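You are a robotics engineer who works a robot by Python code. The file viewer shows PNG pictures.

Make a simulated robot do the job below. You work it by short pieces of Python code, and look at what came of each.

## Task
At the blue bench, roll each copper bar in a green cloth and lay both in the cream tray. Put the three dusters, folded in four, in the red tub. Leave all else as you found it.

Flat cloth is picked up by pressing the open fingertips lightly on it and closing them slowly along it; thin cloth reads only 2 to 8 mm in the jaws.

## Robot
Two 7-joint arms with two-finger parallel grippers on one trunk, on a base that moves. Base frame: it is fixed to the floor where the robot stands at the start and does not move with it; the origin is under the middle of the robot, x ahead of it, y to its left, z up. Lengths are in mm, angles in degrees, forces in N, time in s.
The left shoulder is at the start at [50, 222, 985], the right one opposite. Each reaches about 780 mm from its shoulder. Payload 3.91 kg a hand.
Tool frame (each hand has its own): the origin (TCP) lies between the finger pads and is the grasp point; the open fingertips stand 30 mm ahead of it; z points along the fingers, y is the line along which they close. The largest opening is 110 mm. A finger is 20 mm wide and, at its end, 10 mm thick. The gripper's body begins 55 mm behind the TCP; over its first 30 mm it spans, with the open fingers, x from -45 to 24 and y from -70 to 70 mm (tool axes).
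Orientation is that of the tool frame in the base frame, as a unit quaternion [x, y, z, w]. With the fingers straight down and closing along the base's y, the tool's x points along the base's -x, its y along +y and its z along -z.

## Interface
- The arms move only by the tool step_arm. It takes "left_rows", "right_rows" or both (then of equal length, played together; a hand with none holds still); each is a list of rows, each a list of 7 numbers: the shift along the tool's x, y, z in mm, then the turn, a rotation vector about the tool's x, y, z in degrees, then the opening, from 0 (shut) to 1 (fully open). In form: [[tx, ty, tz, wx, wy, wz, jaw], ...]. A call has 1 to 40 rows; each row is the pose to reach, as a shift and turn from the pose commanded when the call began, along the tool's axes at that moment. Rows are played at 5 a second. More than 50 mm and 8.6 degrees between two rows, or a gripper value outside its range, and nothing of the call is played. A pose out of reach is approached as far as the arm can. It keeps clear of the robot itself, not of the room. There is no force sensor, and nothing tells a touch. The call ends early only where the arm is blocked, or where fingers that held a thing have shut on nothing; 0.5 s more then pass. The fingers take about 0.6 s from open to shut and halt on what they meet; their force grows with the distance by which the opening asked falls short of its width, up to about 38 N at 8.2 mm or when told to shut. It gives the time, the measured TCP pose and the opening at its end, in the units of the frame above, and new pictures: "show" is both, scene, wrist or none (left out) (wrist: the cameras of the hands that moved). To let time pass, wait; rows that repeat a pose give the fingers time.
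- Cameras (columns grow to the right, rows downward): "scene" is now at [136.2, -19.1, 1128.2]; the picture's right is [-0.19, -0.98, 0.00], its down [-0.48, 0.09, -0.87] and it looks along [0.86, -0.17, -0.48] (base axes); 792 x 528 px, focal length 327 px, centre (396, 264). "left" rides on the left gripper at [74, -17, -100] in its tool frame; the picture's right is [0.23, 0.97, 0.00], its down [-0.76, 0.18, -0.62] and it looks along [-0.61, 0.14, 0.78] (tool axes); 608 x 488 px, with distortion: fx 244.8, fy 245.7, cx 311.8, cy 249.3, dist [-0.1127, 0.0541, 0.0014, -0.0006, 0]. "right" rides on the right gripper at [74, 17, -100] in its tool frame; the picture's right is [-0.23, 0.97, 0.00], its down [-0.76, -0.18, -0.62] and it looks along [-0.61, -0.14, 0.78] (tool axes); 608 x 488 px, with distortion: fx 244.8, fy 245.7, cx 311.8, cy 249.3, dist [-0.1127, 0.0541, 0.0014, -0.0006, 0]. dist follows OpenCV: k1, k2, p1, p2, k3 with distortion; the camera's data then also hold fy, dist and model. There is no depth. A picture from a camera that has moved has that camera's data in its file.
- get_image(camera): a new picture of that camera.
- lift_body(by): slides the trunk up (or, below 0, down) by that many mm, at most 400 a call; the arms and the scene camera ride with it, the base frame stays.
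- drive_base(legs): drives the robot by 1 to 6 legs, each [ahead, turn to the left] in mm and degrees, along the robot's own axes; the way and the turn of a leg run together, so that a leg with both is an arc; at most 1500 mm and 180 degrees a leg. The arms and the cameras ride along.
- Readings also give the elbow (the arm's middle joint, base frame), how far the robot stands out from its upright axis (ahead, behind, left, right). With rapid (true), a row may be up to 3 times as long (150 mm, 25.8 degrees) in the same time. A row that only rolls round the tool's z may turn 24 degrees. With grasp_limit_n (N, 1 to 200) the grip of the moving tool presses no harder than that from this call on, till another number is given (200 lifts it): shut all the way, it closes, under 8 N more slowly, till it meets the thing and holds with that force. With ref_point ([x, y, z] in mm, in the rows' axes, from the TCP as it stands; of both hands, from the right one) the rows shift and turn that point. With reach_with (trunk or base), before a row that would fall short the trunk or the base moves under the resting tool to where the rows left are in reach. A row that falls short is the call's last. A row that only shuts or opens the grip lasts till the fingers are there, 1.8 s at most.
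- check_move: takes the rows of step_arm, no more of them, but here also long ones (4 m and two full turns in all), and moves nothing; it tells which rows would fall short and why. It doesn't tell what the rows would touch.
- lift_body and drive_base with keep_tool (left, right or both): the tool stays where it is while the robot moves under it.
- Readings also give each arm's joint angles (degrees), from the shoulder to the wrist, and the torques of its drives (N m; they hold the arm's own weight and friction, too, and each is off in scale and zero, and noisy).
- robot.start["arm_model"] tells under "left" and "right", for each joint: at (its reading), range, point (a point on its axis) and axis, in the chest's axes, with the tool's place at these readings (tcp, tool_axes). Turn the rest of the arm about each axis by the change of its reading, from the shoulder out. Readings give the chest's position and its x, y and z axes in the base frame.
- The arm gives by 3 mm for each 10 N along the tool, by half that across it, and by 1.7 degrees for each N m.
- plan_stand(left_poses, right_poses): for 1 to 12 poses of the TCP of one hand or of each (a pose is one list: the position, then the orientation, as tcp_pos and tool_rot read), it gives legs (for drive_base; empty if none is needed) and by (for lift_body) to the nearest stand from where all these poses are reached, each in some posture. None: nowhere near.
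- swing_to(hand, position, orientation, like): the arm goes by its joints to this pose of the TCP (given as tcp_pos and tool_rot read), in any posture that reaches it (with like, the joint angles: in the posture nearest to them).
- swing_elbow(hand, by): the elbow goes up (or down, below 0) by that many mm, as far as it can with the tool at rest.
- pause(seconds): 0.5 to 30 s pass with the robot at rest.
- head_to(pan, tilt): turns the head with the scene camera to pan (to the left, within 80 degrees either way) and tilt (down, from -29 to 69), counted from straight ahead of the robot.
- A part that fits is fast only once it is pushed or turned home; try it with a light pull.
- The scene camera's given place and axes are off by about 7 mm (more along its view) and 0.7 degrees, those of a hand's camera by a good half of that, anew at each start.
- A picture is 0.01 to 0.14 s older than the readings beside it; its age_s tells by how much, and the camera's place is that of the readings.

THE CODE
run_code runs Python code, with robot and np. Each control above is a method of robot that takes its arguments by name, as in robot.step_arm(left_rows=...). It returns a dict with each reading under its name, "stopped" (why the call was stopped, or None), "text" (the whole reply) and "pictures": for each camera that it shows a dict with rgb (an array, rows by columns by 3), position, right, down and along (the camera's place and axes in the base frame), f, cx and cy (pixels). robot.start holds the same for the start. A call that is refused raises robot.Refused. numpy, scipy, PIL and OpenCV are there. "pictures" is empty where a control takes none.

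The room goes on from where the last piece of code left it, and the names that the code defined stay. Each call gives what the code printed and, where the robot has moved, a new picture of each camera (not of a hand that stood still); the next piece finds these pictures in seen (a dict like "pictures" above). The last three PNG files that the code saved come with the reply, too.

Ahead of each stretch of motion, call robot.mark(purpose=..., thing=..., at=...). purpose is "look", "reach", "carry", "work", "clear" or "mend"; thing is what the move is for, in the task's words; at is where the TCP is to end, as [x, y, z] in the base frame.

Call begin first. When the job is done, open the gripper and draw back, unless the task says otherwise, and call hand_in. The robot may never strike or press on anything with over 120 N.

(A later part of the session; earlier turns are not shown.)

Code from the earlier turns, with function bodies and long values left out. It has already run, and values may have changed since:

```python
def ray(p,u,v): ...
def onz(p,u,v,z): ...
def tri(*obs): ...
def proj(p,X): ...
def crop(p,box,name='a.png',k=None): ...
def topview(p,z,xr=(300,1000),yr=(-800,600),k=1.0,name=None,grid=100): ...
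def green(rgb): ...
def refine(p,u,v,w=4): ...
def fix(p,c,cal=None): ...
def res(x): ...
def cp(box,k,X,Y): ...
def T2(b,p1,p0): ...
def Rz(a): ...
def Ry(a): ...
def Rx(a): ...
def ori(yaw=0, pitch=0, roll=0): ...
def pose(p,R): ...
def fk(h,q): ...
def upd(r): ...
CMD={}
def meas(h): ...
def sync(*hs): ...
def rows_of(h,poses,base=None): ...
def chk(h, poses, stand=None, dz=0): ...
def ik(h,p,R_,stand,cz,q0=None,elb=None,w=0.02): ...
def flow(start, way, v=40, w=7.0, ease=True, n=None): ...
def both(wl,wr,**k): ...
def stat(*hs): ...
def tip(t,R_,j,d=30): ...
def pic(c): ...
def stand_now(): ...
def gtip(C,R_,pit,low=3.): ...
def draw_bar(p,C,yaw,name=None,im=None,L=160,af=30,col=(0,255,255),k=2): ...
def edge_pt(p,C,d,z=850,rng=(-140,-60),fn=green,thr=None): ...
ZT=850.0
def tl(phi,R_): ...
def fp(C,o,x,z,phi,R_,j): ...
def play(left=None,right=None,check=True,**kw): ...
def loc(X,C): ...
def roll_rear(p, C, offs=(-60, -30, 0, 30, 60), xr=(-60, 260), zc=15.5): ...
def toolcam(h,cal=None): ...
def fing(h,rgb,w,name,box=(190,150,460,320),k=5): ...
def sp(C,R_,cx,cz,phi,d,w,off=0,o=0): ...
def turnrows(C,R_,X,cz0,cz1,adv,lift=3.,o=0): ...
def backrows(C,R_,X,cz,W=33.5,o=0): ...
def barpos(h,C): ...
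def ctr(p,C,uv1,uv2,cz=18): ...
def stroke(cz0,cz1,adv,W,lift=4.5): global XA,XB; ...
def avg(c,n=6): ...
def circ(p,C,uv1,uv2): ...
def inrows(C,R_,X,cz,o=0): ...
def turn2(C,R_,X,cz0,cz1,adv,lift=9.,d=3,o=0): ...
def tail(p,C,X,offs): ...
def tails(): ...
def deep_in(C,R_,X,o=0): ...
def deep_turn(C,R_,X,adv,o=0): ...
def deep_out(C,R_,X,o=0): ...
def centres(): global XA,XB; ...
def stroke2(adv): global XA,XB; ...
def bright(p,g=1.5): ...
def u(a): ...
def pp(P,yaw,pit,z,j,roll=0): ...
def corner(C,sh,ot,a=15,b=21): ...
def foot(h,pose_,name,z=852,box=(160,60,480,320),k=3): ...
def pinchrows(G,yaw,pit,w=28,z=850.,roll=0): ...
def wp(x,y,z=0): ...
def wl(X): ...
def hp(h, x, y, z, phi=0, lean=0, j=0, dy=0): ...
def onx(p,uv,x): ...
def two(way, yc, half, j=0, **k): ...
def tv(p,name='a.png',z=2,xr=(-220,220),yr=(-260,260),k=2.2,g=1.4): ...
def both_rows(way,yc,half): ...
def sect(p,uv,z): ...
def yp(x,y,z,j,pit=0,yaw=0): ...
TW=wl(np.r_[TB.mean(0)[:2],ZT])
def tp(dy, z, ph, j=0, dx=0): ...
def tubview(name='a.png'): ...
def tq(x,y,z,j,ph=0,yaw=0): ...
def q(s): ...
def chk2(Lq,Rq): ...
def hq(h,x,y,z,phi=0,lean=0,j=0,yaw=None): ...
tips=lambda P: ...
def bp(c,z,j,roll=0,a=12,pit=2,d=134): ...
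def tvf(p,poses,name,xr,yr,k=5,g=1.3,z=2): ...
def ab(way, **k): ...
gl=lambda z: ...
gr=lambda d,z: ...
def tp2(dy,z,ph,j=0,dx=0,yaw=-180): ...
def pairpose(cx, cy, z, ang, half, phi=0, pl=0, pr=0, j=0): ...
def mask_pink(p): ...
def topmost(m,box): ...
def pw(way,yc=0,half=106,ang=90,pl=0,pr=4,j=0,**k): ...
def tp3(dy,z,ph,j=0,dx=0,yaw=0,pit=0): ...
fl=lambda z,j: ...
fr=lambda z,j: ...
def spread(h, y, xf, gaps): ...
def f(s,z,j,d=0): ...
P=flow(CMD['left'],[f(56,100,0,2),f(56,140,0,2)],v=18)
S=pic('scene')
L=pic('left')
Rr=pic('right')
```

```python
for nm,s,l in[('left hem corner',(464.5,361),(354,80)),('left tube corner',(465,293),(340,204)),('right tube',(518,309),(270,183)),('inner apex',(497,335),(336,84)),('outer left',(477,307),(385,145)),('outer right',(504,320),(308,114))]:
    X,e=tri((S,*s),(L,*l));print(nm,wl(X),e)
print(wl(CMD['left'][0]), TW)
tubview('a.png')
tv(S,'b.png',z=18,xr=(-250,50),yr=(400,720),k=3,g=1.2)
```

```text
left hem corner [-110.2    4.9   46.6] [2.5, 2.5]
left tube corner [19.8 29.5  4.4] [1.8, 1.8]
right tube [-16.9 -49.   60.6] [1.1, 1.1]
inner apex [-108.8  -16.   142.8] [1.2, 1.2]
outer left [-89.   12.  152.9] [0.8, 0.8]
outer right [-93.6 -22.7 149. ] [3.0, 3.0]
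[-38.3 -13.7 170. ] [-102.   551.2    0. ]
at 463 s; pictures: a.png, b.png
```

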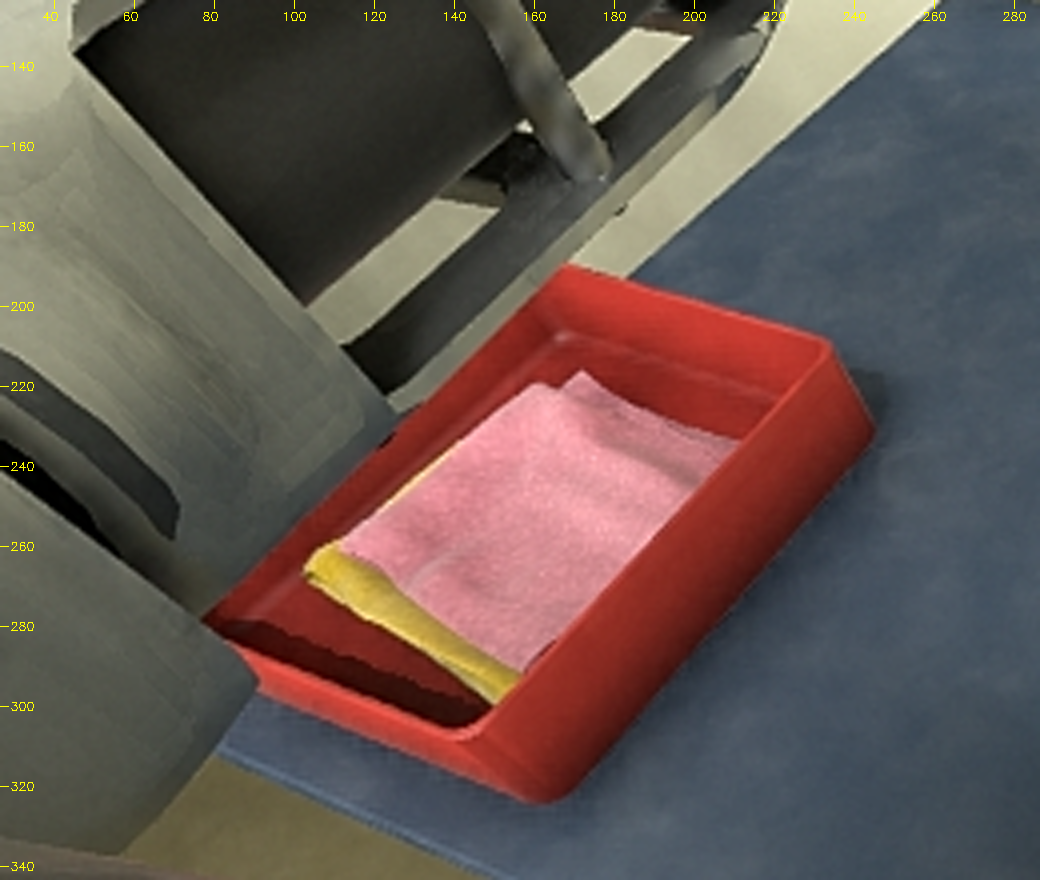

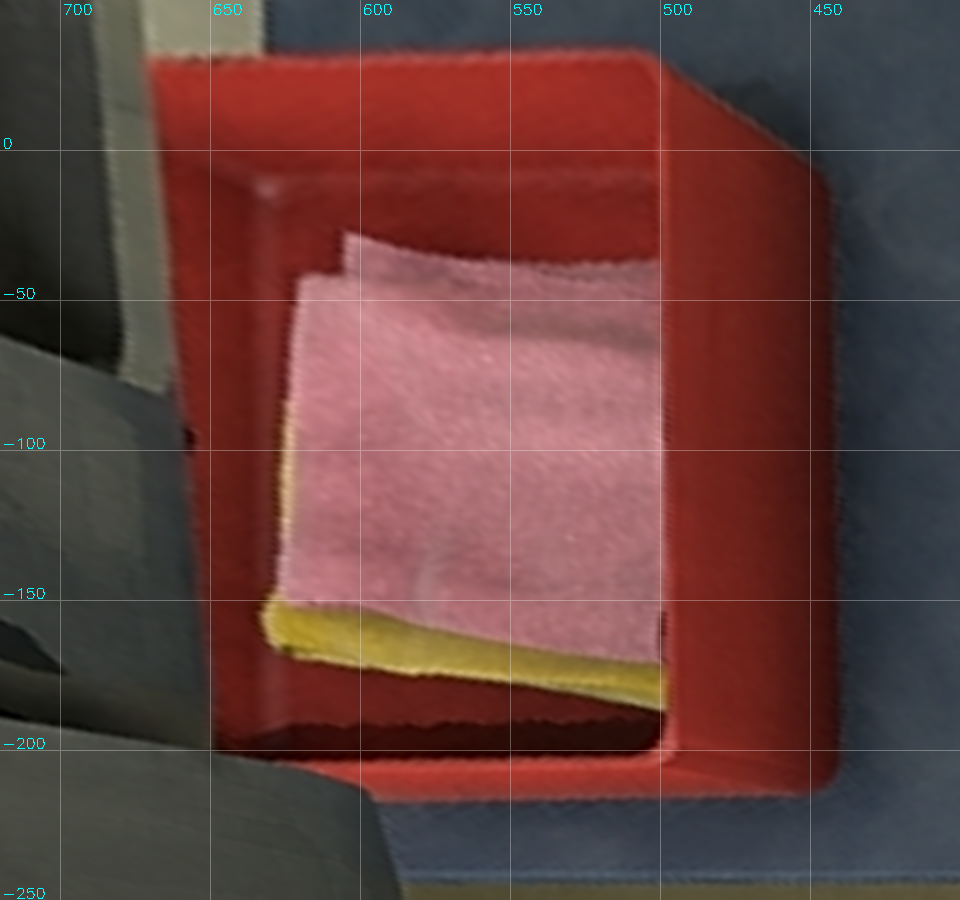

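```python
for nm,s in[('left tube',(465,293)),('left hem',(464.5,361)),('right hem',(482,367)),('right tube',(519,305))]:
    print(nm,[np.round(wl(onz(S,*s,ZT+z))).tolist() for z in(30,40,50,60)])
for nm,l in[('right tube',(266,190))]:
    print(nm,[np.round(wl(onz(L,*l,ZT+z))).tolist() for z in(30,40,50,60)])
way=[yp(-34,200,152,0,0,-2),tp3(-190,150,0,0,14),tp3(-135,140,2,0,6),tp3(-85,128,4,0,4),tp3(-45,110,9,0,3),tp3(-10,95,15,0,3),tp3(16,74,24,0,3),tp3(34,43,33,0,3)]
P1=flow(CMD['left'],way[:2],v=40);print(np.round(tips(P1)));print(chk('left',P1))
```

```text
left tube [[2.0, 29.0, 30.0], [-5.0, 29.0, 40.0], [-11.0, 29.0, 50.0], [-18.0, 29.0, 60.0]]
left hem [[-105.0, 2.0, 30.0], [-109.0, 2.0, 40.0], [-113.0, 3.0, 50.0], [-117.0, 3.0, 60.0]]
right hem [[-104.0, -23.0, 30.0], [-108.0, -21.0, 40.0], [-112.0, -20.0, 50.0], [-116.0, -19.0, 60.0]]
right tube [[11.0, -54.0, 30.0], [4.0, -52.0, 40.0], [-2.0, -50.0, 50.0], [-9.0, -48.0, 60.0]]
right tube [[5.0, -57.0, 30.0], [0.0, -56.0, 40.0], [-4.0, -55.0, 50.0], [-9.0, -53.0, 60.0]]
[[-35.   5. 142.]
 [-30.  42. 145.]
 [-29.  79. 148.]
 [-29. 115. 150.]
 [-30. 151. 151.]
 [-33. 187. 152.]
 [-37. 223. 152.]
 [-45. 258. 152.]
 [-57. 293. 152.]
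 [-72. 327. 151.]
 [-83. 351. 150.]
 [-88. 361. 150.]]
{'stopped': None, 'text': 'every row is in reach', 'every row is in reach': '', 'pictures': {}}
at 463 s; pictures: scene
```

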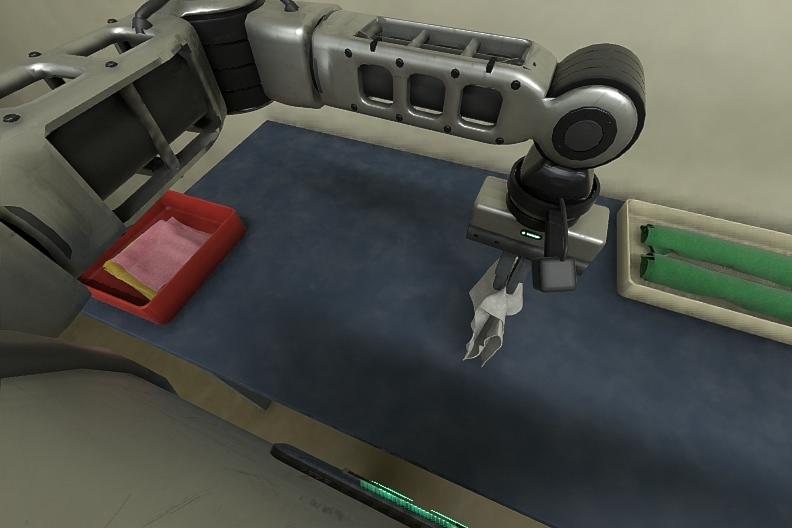

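```python
way=[yp(-40,200,150,0,0,-2),tp3(-190,148,0,0,12),tp3(-135,139,2,0,6),tp3(-85,127,4,0,5),tp3(-45,109,9,0,5),tp3(-10,94,15,0,5),tp3(16,73,24,0,5),tp3(34,43,33,0,5)]
A=flow(CMD['left'],way[:3],v=40,ease=False);B=flow(A[-1],way[3:],v=19,w=5,ease=False)
P=[ (np.array(CMD['left'][0])*.55+A[0][0]*.45,A[0][1],0) ]+A+B
print(np.round(tips(P)))
robot.mark(purpose='carry',thing='white duster',at=P[-1][0].tolist())
play(P);stat('left')
L=pic('left');tubview('a.png');tv(L,'b.png',z=30,xr=(-230,30),yr=(420,690),k=3.5,g=1)
```

```text
[[-37.   5. 141.]
 [-34.  27. 143.]
 [-33.  67. 146.]
 [-34. 107. 148.]
 [-36. 147. 149.]
 [-39. 186. 150.]
 [-44. 225. 150.]
 [-57. 263. 150.]
 [-73. 301. 149.]
 [-86. 339. 149.]
 [-92. 378. 147.]
 [-96. 416. 139.]
 [-96. 434. 136.]
 [-97. 451. 132.]
 [-97. 468. 126.]
 [-97. 484. 120.]
 [-97. 499. 112.]
 [-97. 515. 106.]
 [-97. 530.  99.]
 [-97. 545.  92.]
 [-97. 558.  82.]
 [-97. 569.  71.]
 [-97. 578.  58.]
 [-97. 585.  43.]]
left t 468.5 tcp [551.9 447.8 918. ] err [ 0.4  0.4 -0.2] [0.4 0.3 0.1] w 2.9 q [72, 80, -108, 42, 139, -88, -48] chest z 1221.5
left t 468.5 tcp [551.9 447.8 918. ] err [ 0.4  0.4 -0.2] [0.4 0.3 0.1] w 2.9 q [72, 80, -108, 42, 139, -88, -48] chest z 1221.5
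at 468 s; pictures: scene, left, a.png, b.png
```

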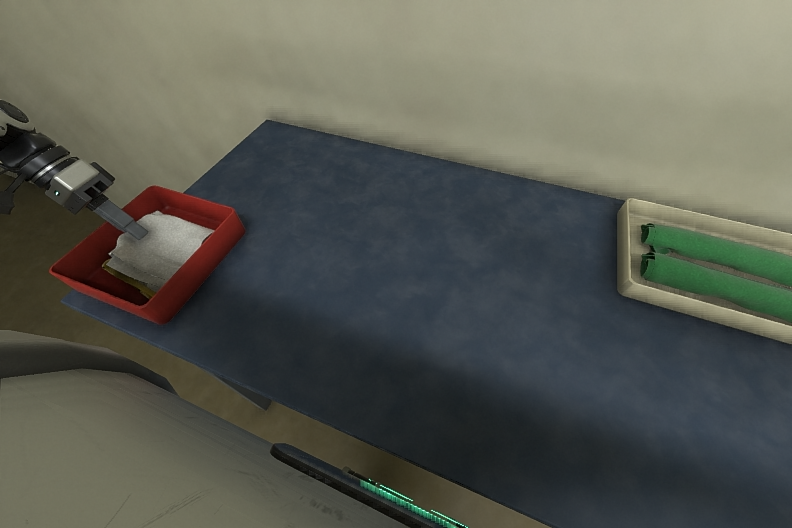

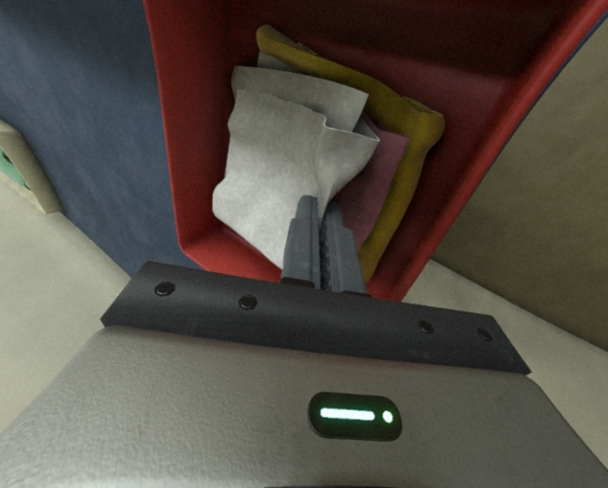

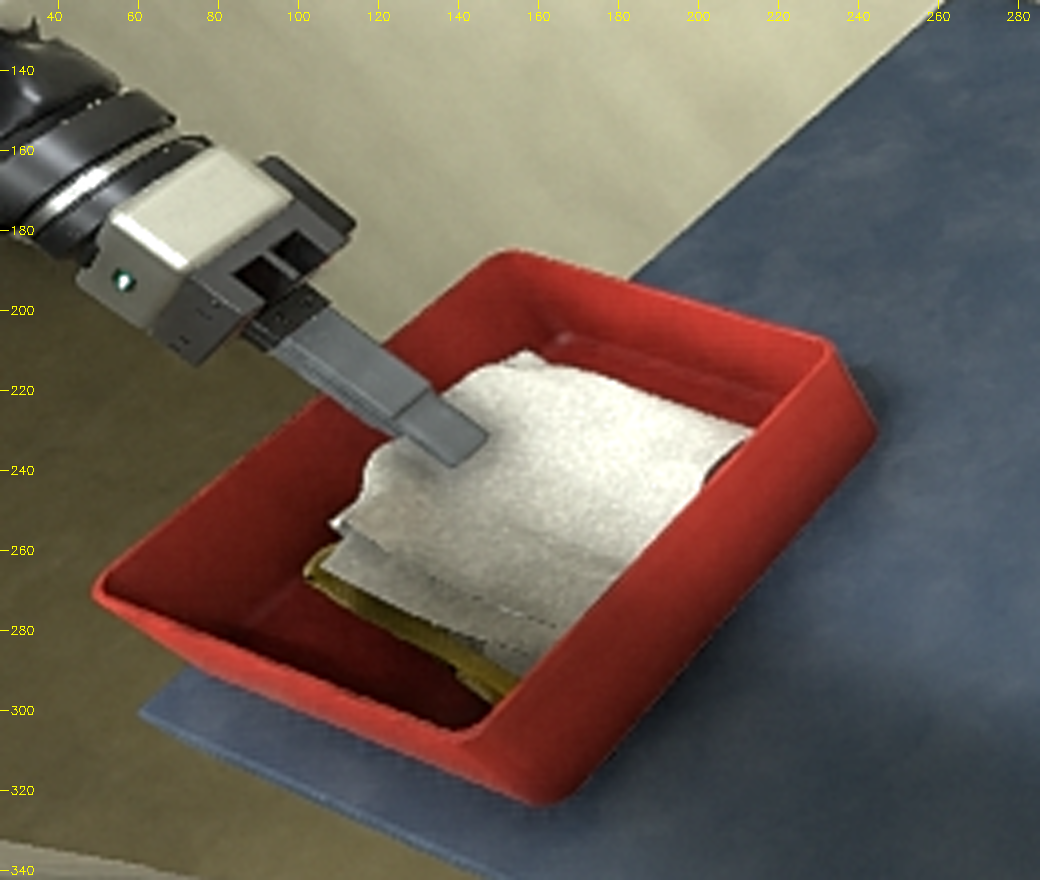

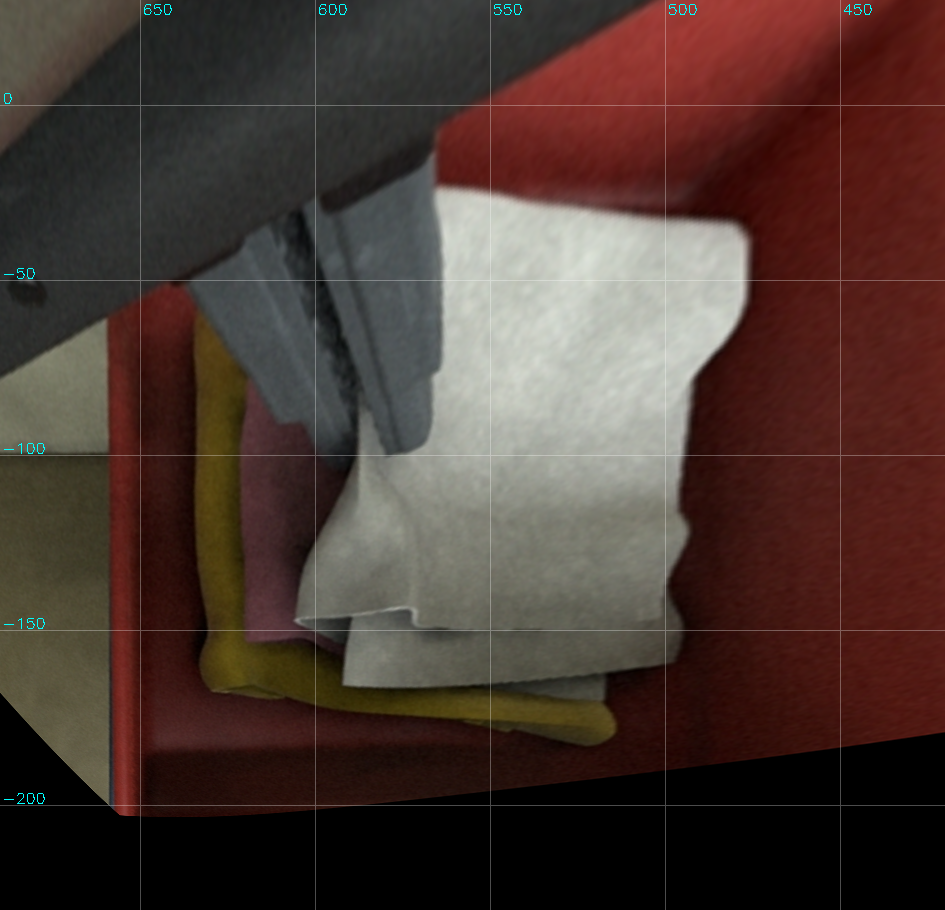

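```python
P=[tp3(39,38,34,0,5),tp3(41,37,35,10,5),tp3(46,42,35,17,5),tp3(55,53,34,19,5),tp3(63,68,31,19,5)]
P+=flow(P[-1],[tp3(62,86,26,20,5),tp3(42,116,16,40,5),tp3(-10,150,4,80,5)],v=26,w=6)
robot.mark(purpose='clear',thing='white duster',at=P[-1][0].tolist())
play(P);stat('left')
L=pic('left');tubview('a.png');tv(L,'b.png',z=30,xr=(-230,30),yr=(420,690),k=3.5,g=1)
```

```text
left t 471.4 tcp [ 547.3  389.2 1029.6] err [ 0.4 -0.1 -0.3] [-0.   0.2  0.2] w 79.6 q [94, 102, -93, 98, 93, -91, -3] chest z 1219.1
left t 471.4 tcp [ 547.3  389.2 1029.6] err [ 0.4 -0.1 -0.3] [-0.   0.2  0.2] w 79.6 q [94, 102, -93, 98, 93, -91, -3] chest z 1219.1
at 471 s; pictures: scene, left, a.png, b.png
```

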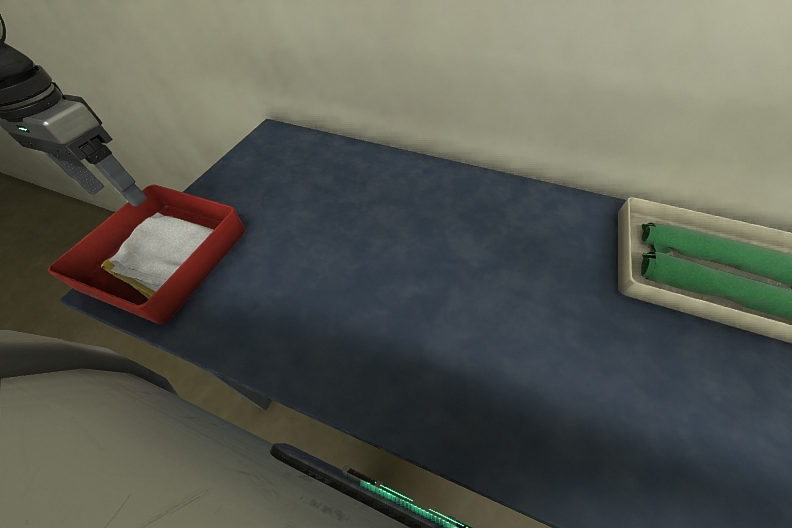

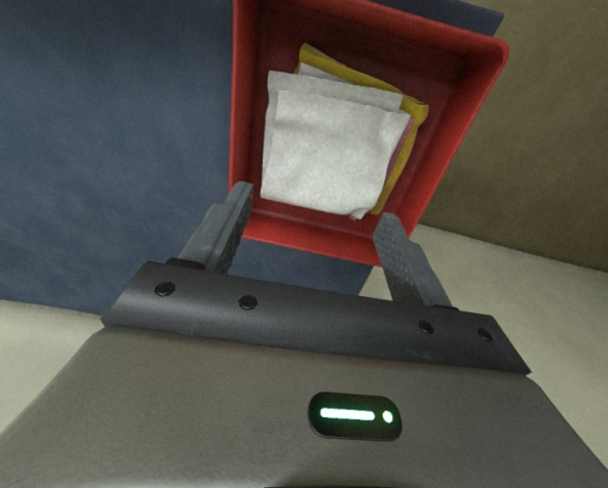

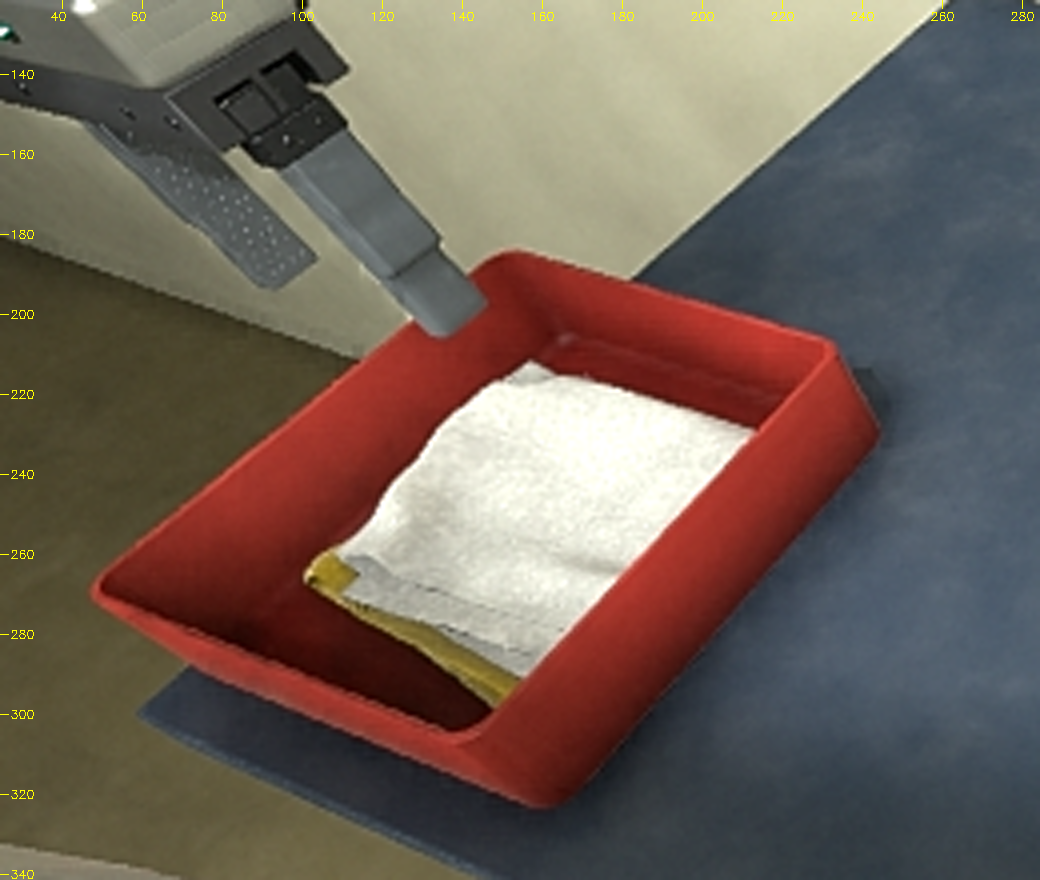

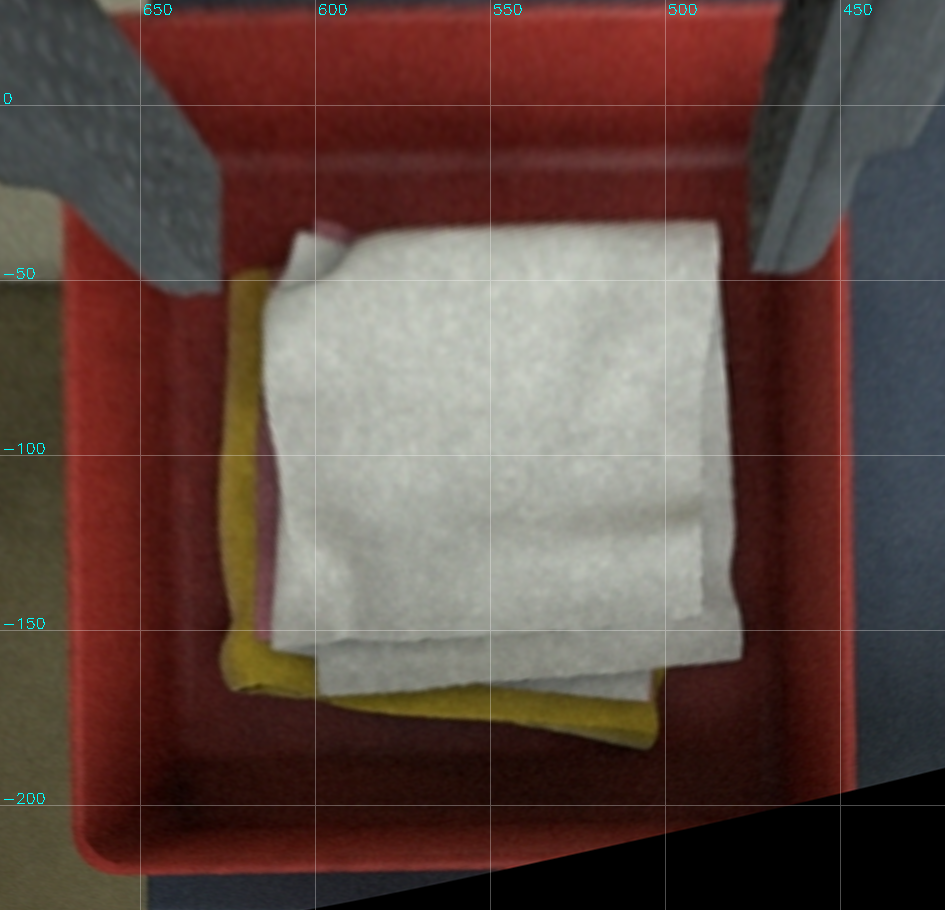

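```python
ims=[pic('left') for _ in range(6)]
La=dict(ims[0]);La['rgb']=np.mean([i['rgb'].astype(float) for i in ims],0).round().astype(np.uint8)
crop(bright(La,1.35),(245,25,445,235),'a.png',6)
crop(bright(La,1.5),(255,35,345,115),'b.png',12)
print(wl(La['position']))
```

```text
[-171.1  531.8  283.8]
at 471 s; pictures: a.png, b.png
```

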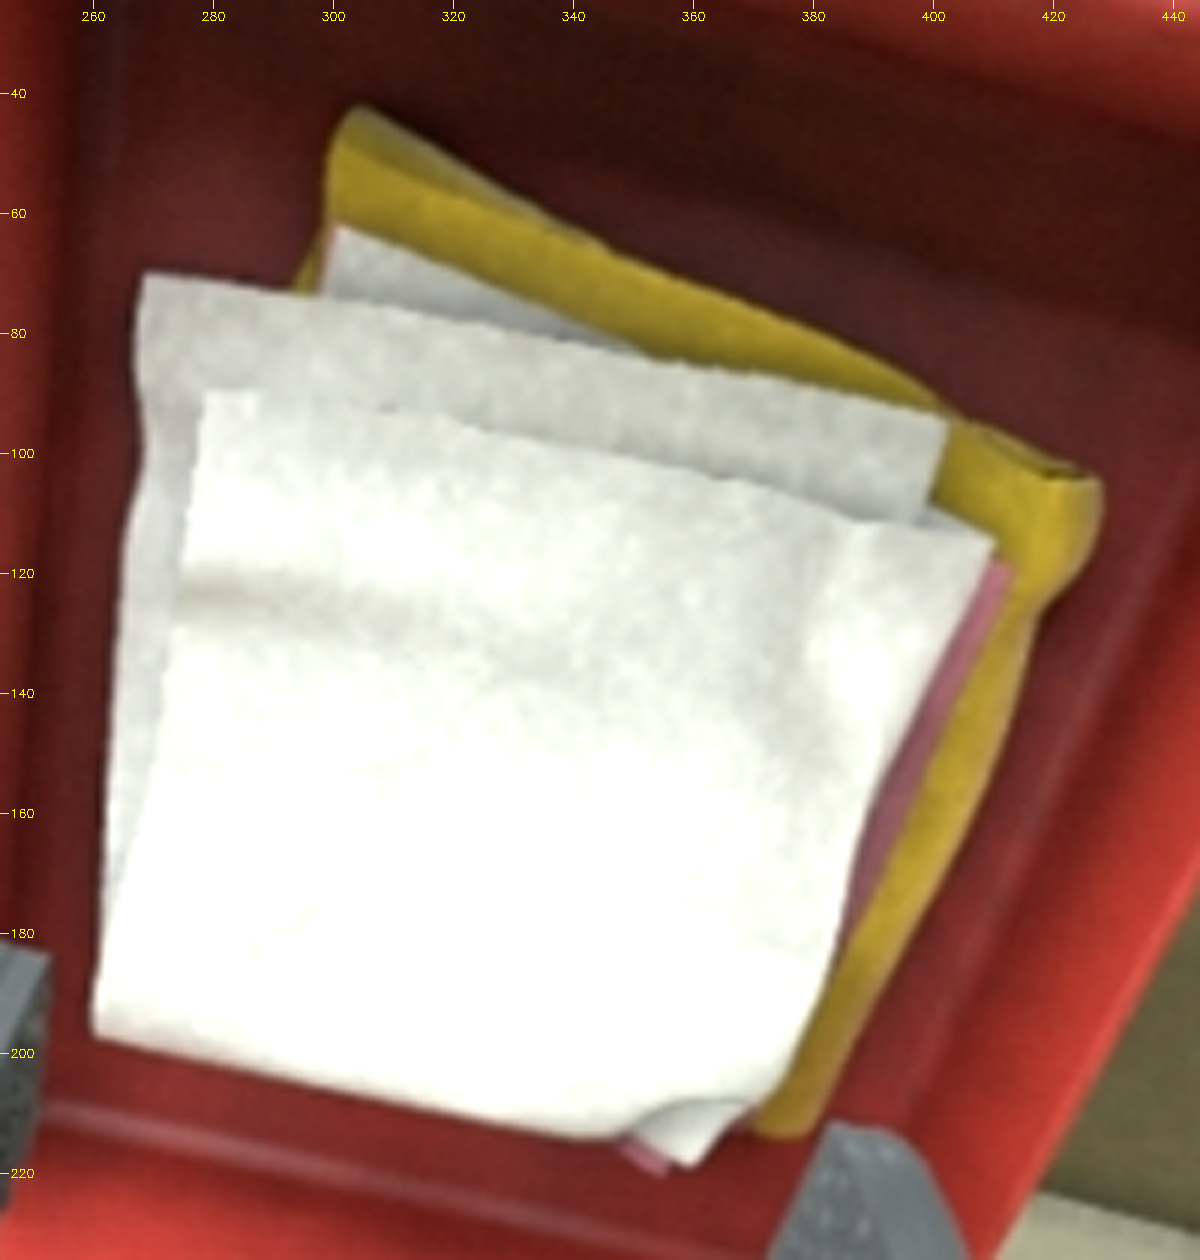

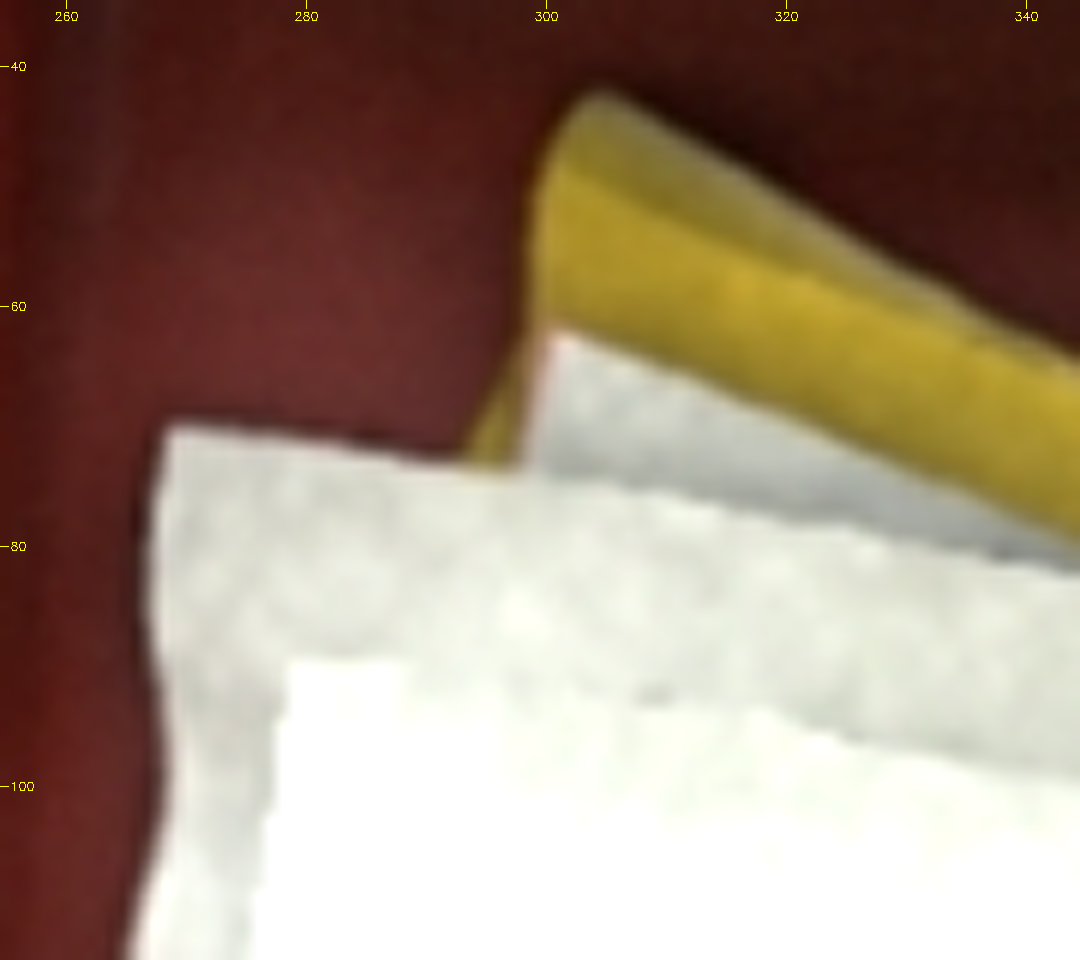

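```python
P=flow(CMD['left'],[yp(-120,450,215,110,0,0)],v=35)
robot.mark(purpose='clear',thing='red tub',at=P[-1][0].tolist())
play(P);stat()
S=pic('scene');L=pic('left');Rr=pic('right')
crop(bright(S,1.1),(600,180,792,360),'a.png',5)
crop(bright(Rr,1.1),(0,10,300,340),'b.png',3)
tv(L,'c.png',z=30,xr=(-240,30),yr=(420,690),k=3.5,g=1.1)
```

```text
left t 472.9 tcp [ 517.2  298.1 1094.9] err [ 0.7 -0.1 -0.1] [-0.2  0.2  0.2] w 107.6 q [96, 103, -82, 120, 96, -103, 18] chest z 1219.1
left t 472.9 tcp [ 517.2  298.1 1094.9] err [ 0.7 -0.1 -0.1] [-0.2  0.2  0.2] w 107.6 q [96, 103, -82, 120, 96, -103, 18] chest z 1219.1
right t 472.9 tcp [ 506.1 -452.7 1039.9] err [-0.1  0.7 -0.1] [ 0.   0.  -0.1] w 108.4 q [87, 78, -84, 129, 91, -92, -19] chest z 1219.1
at 473 s; pictures: scene, left, a.png, b.png, c.png
```

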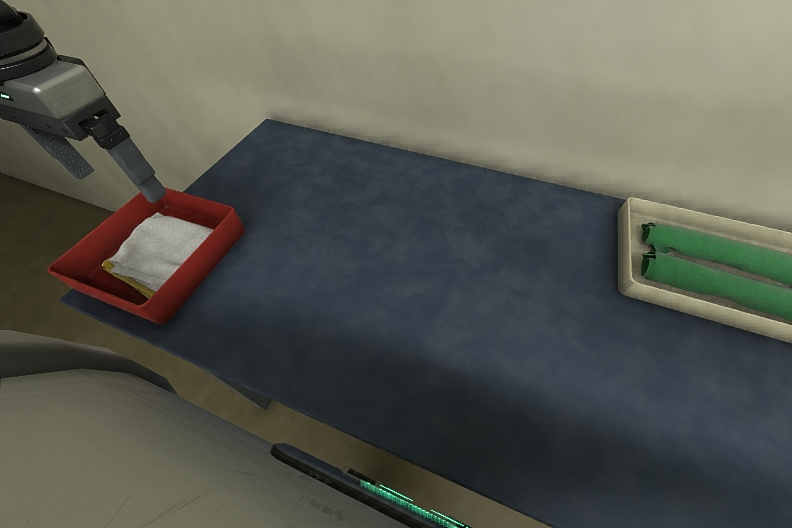

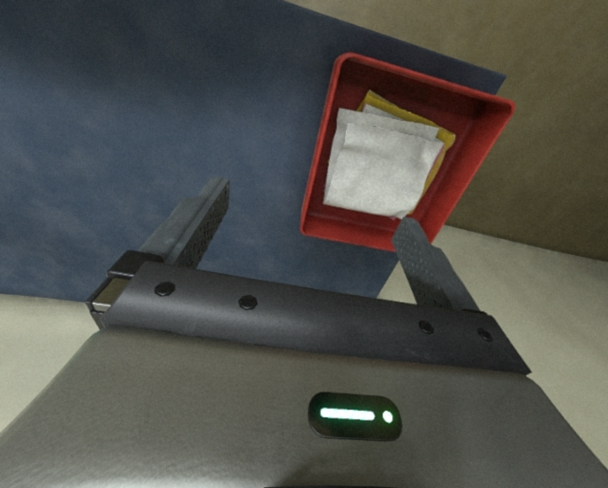

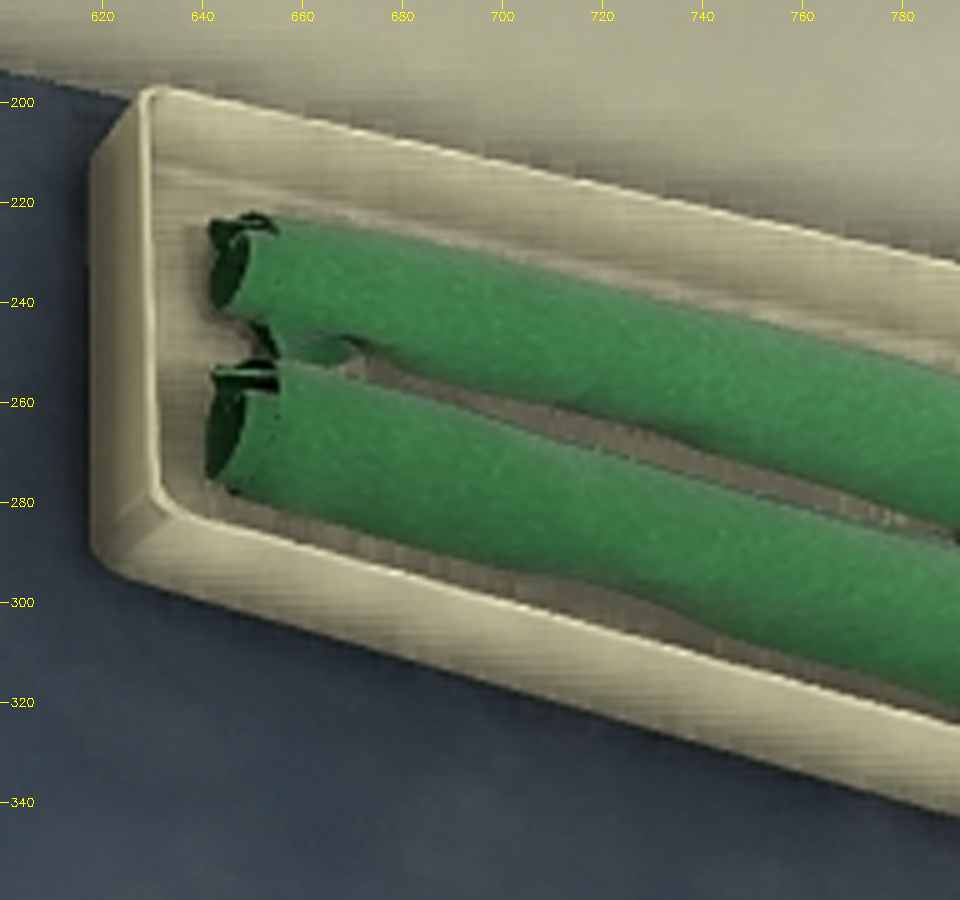

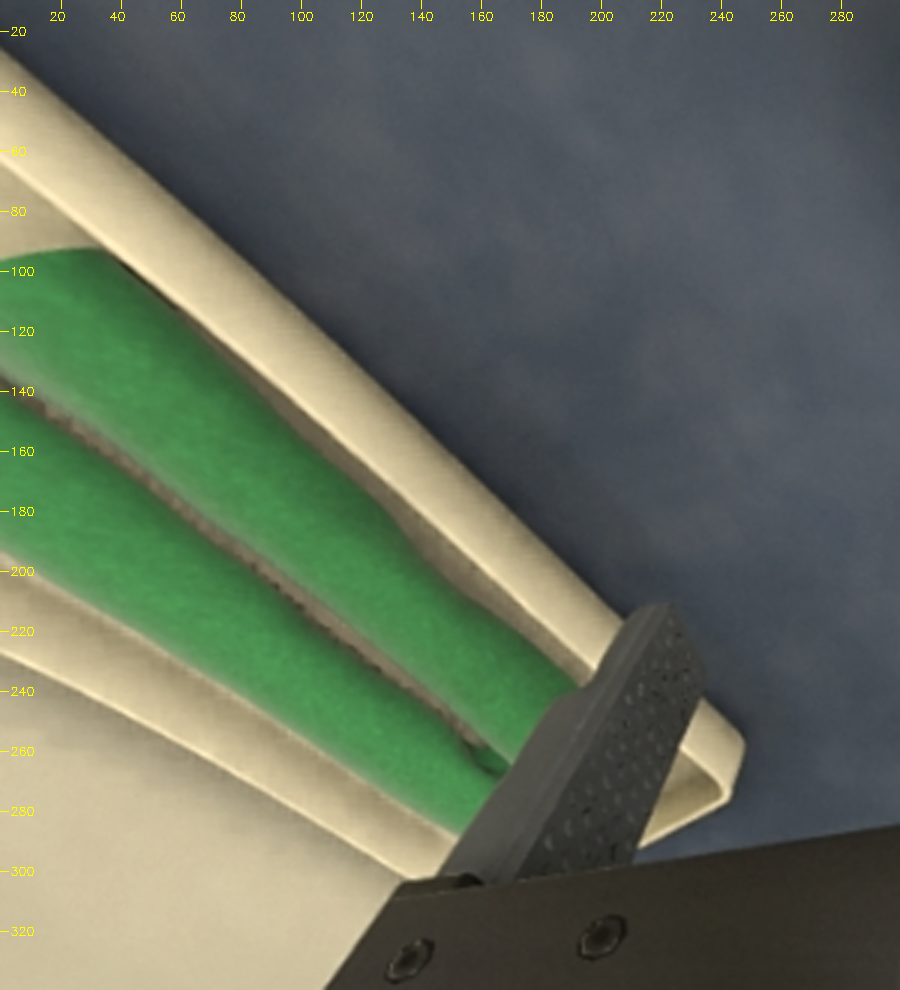

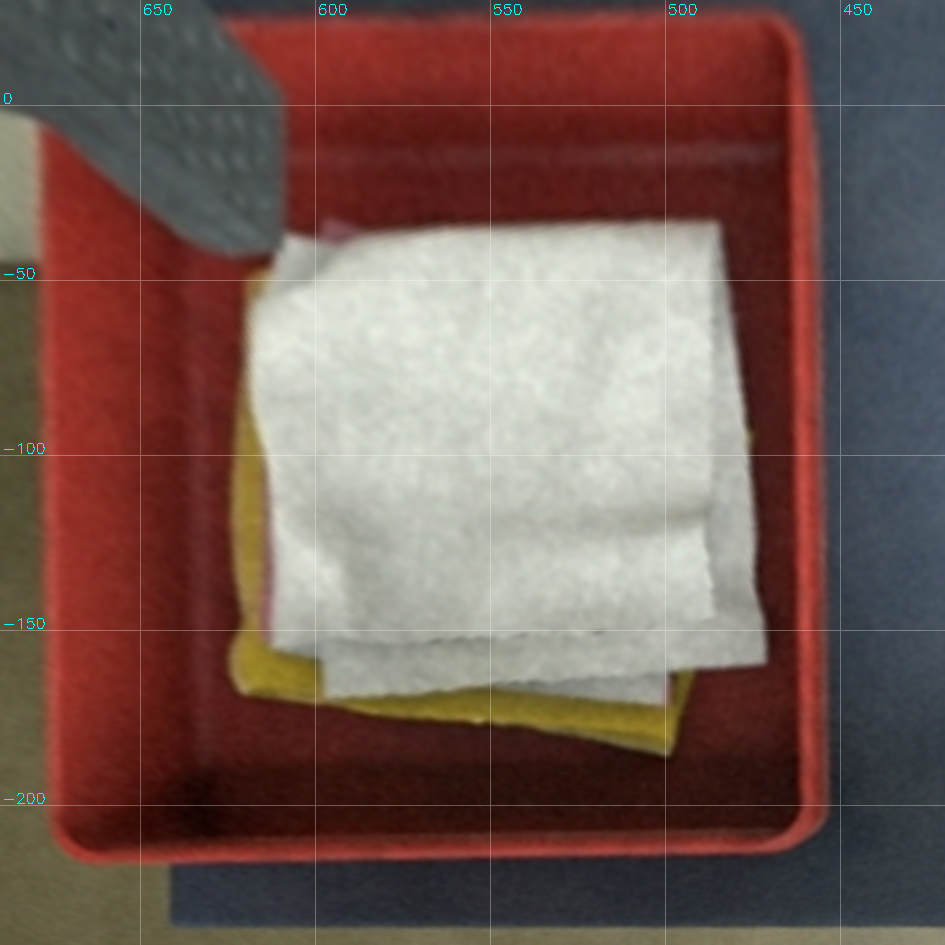

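Request:
hand_in()

```text
Handed in.
```

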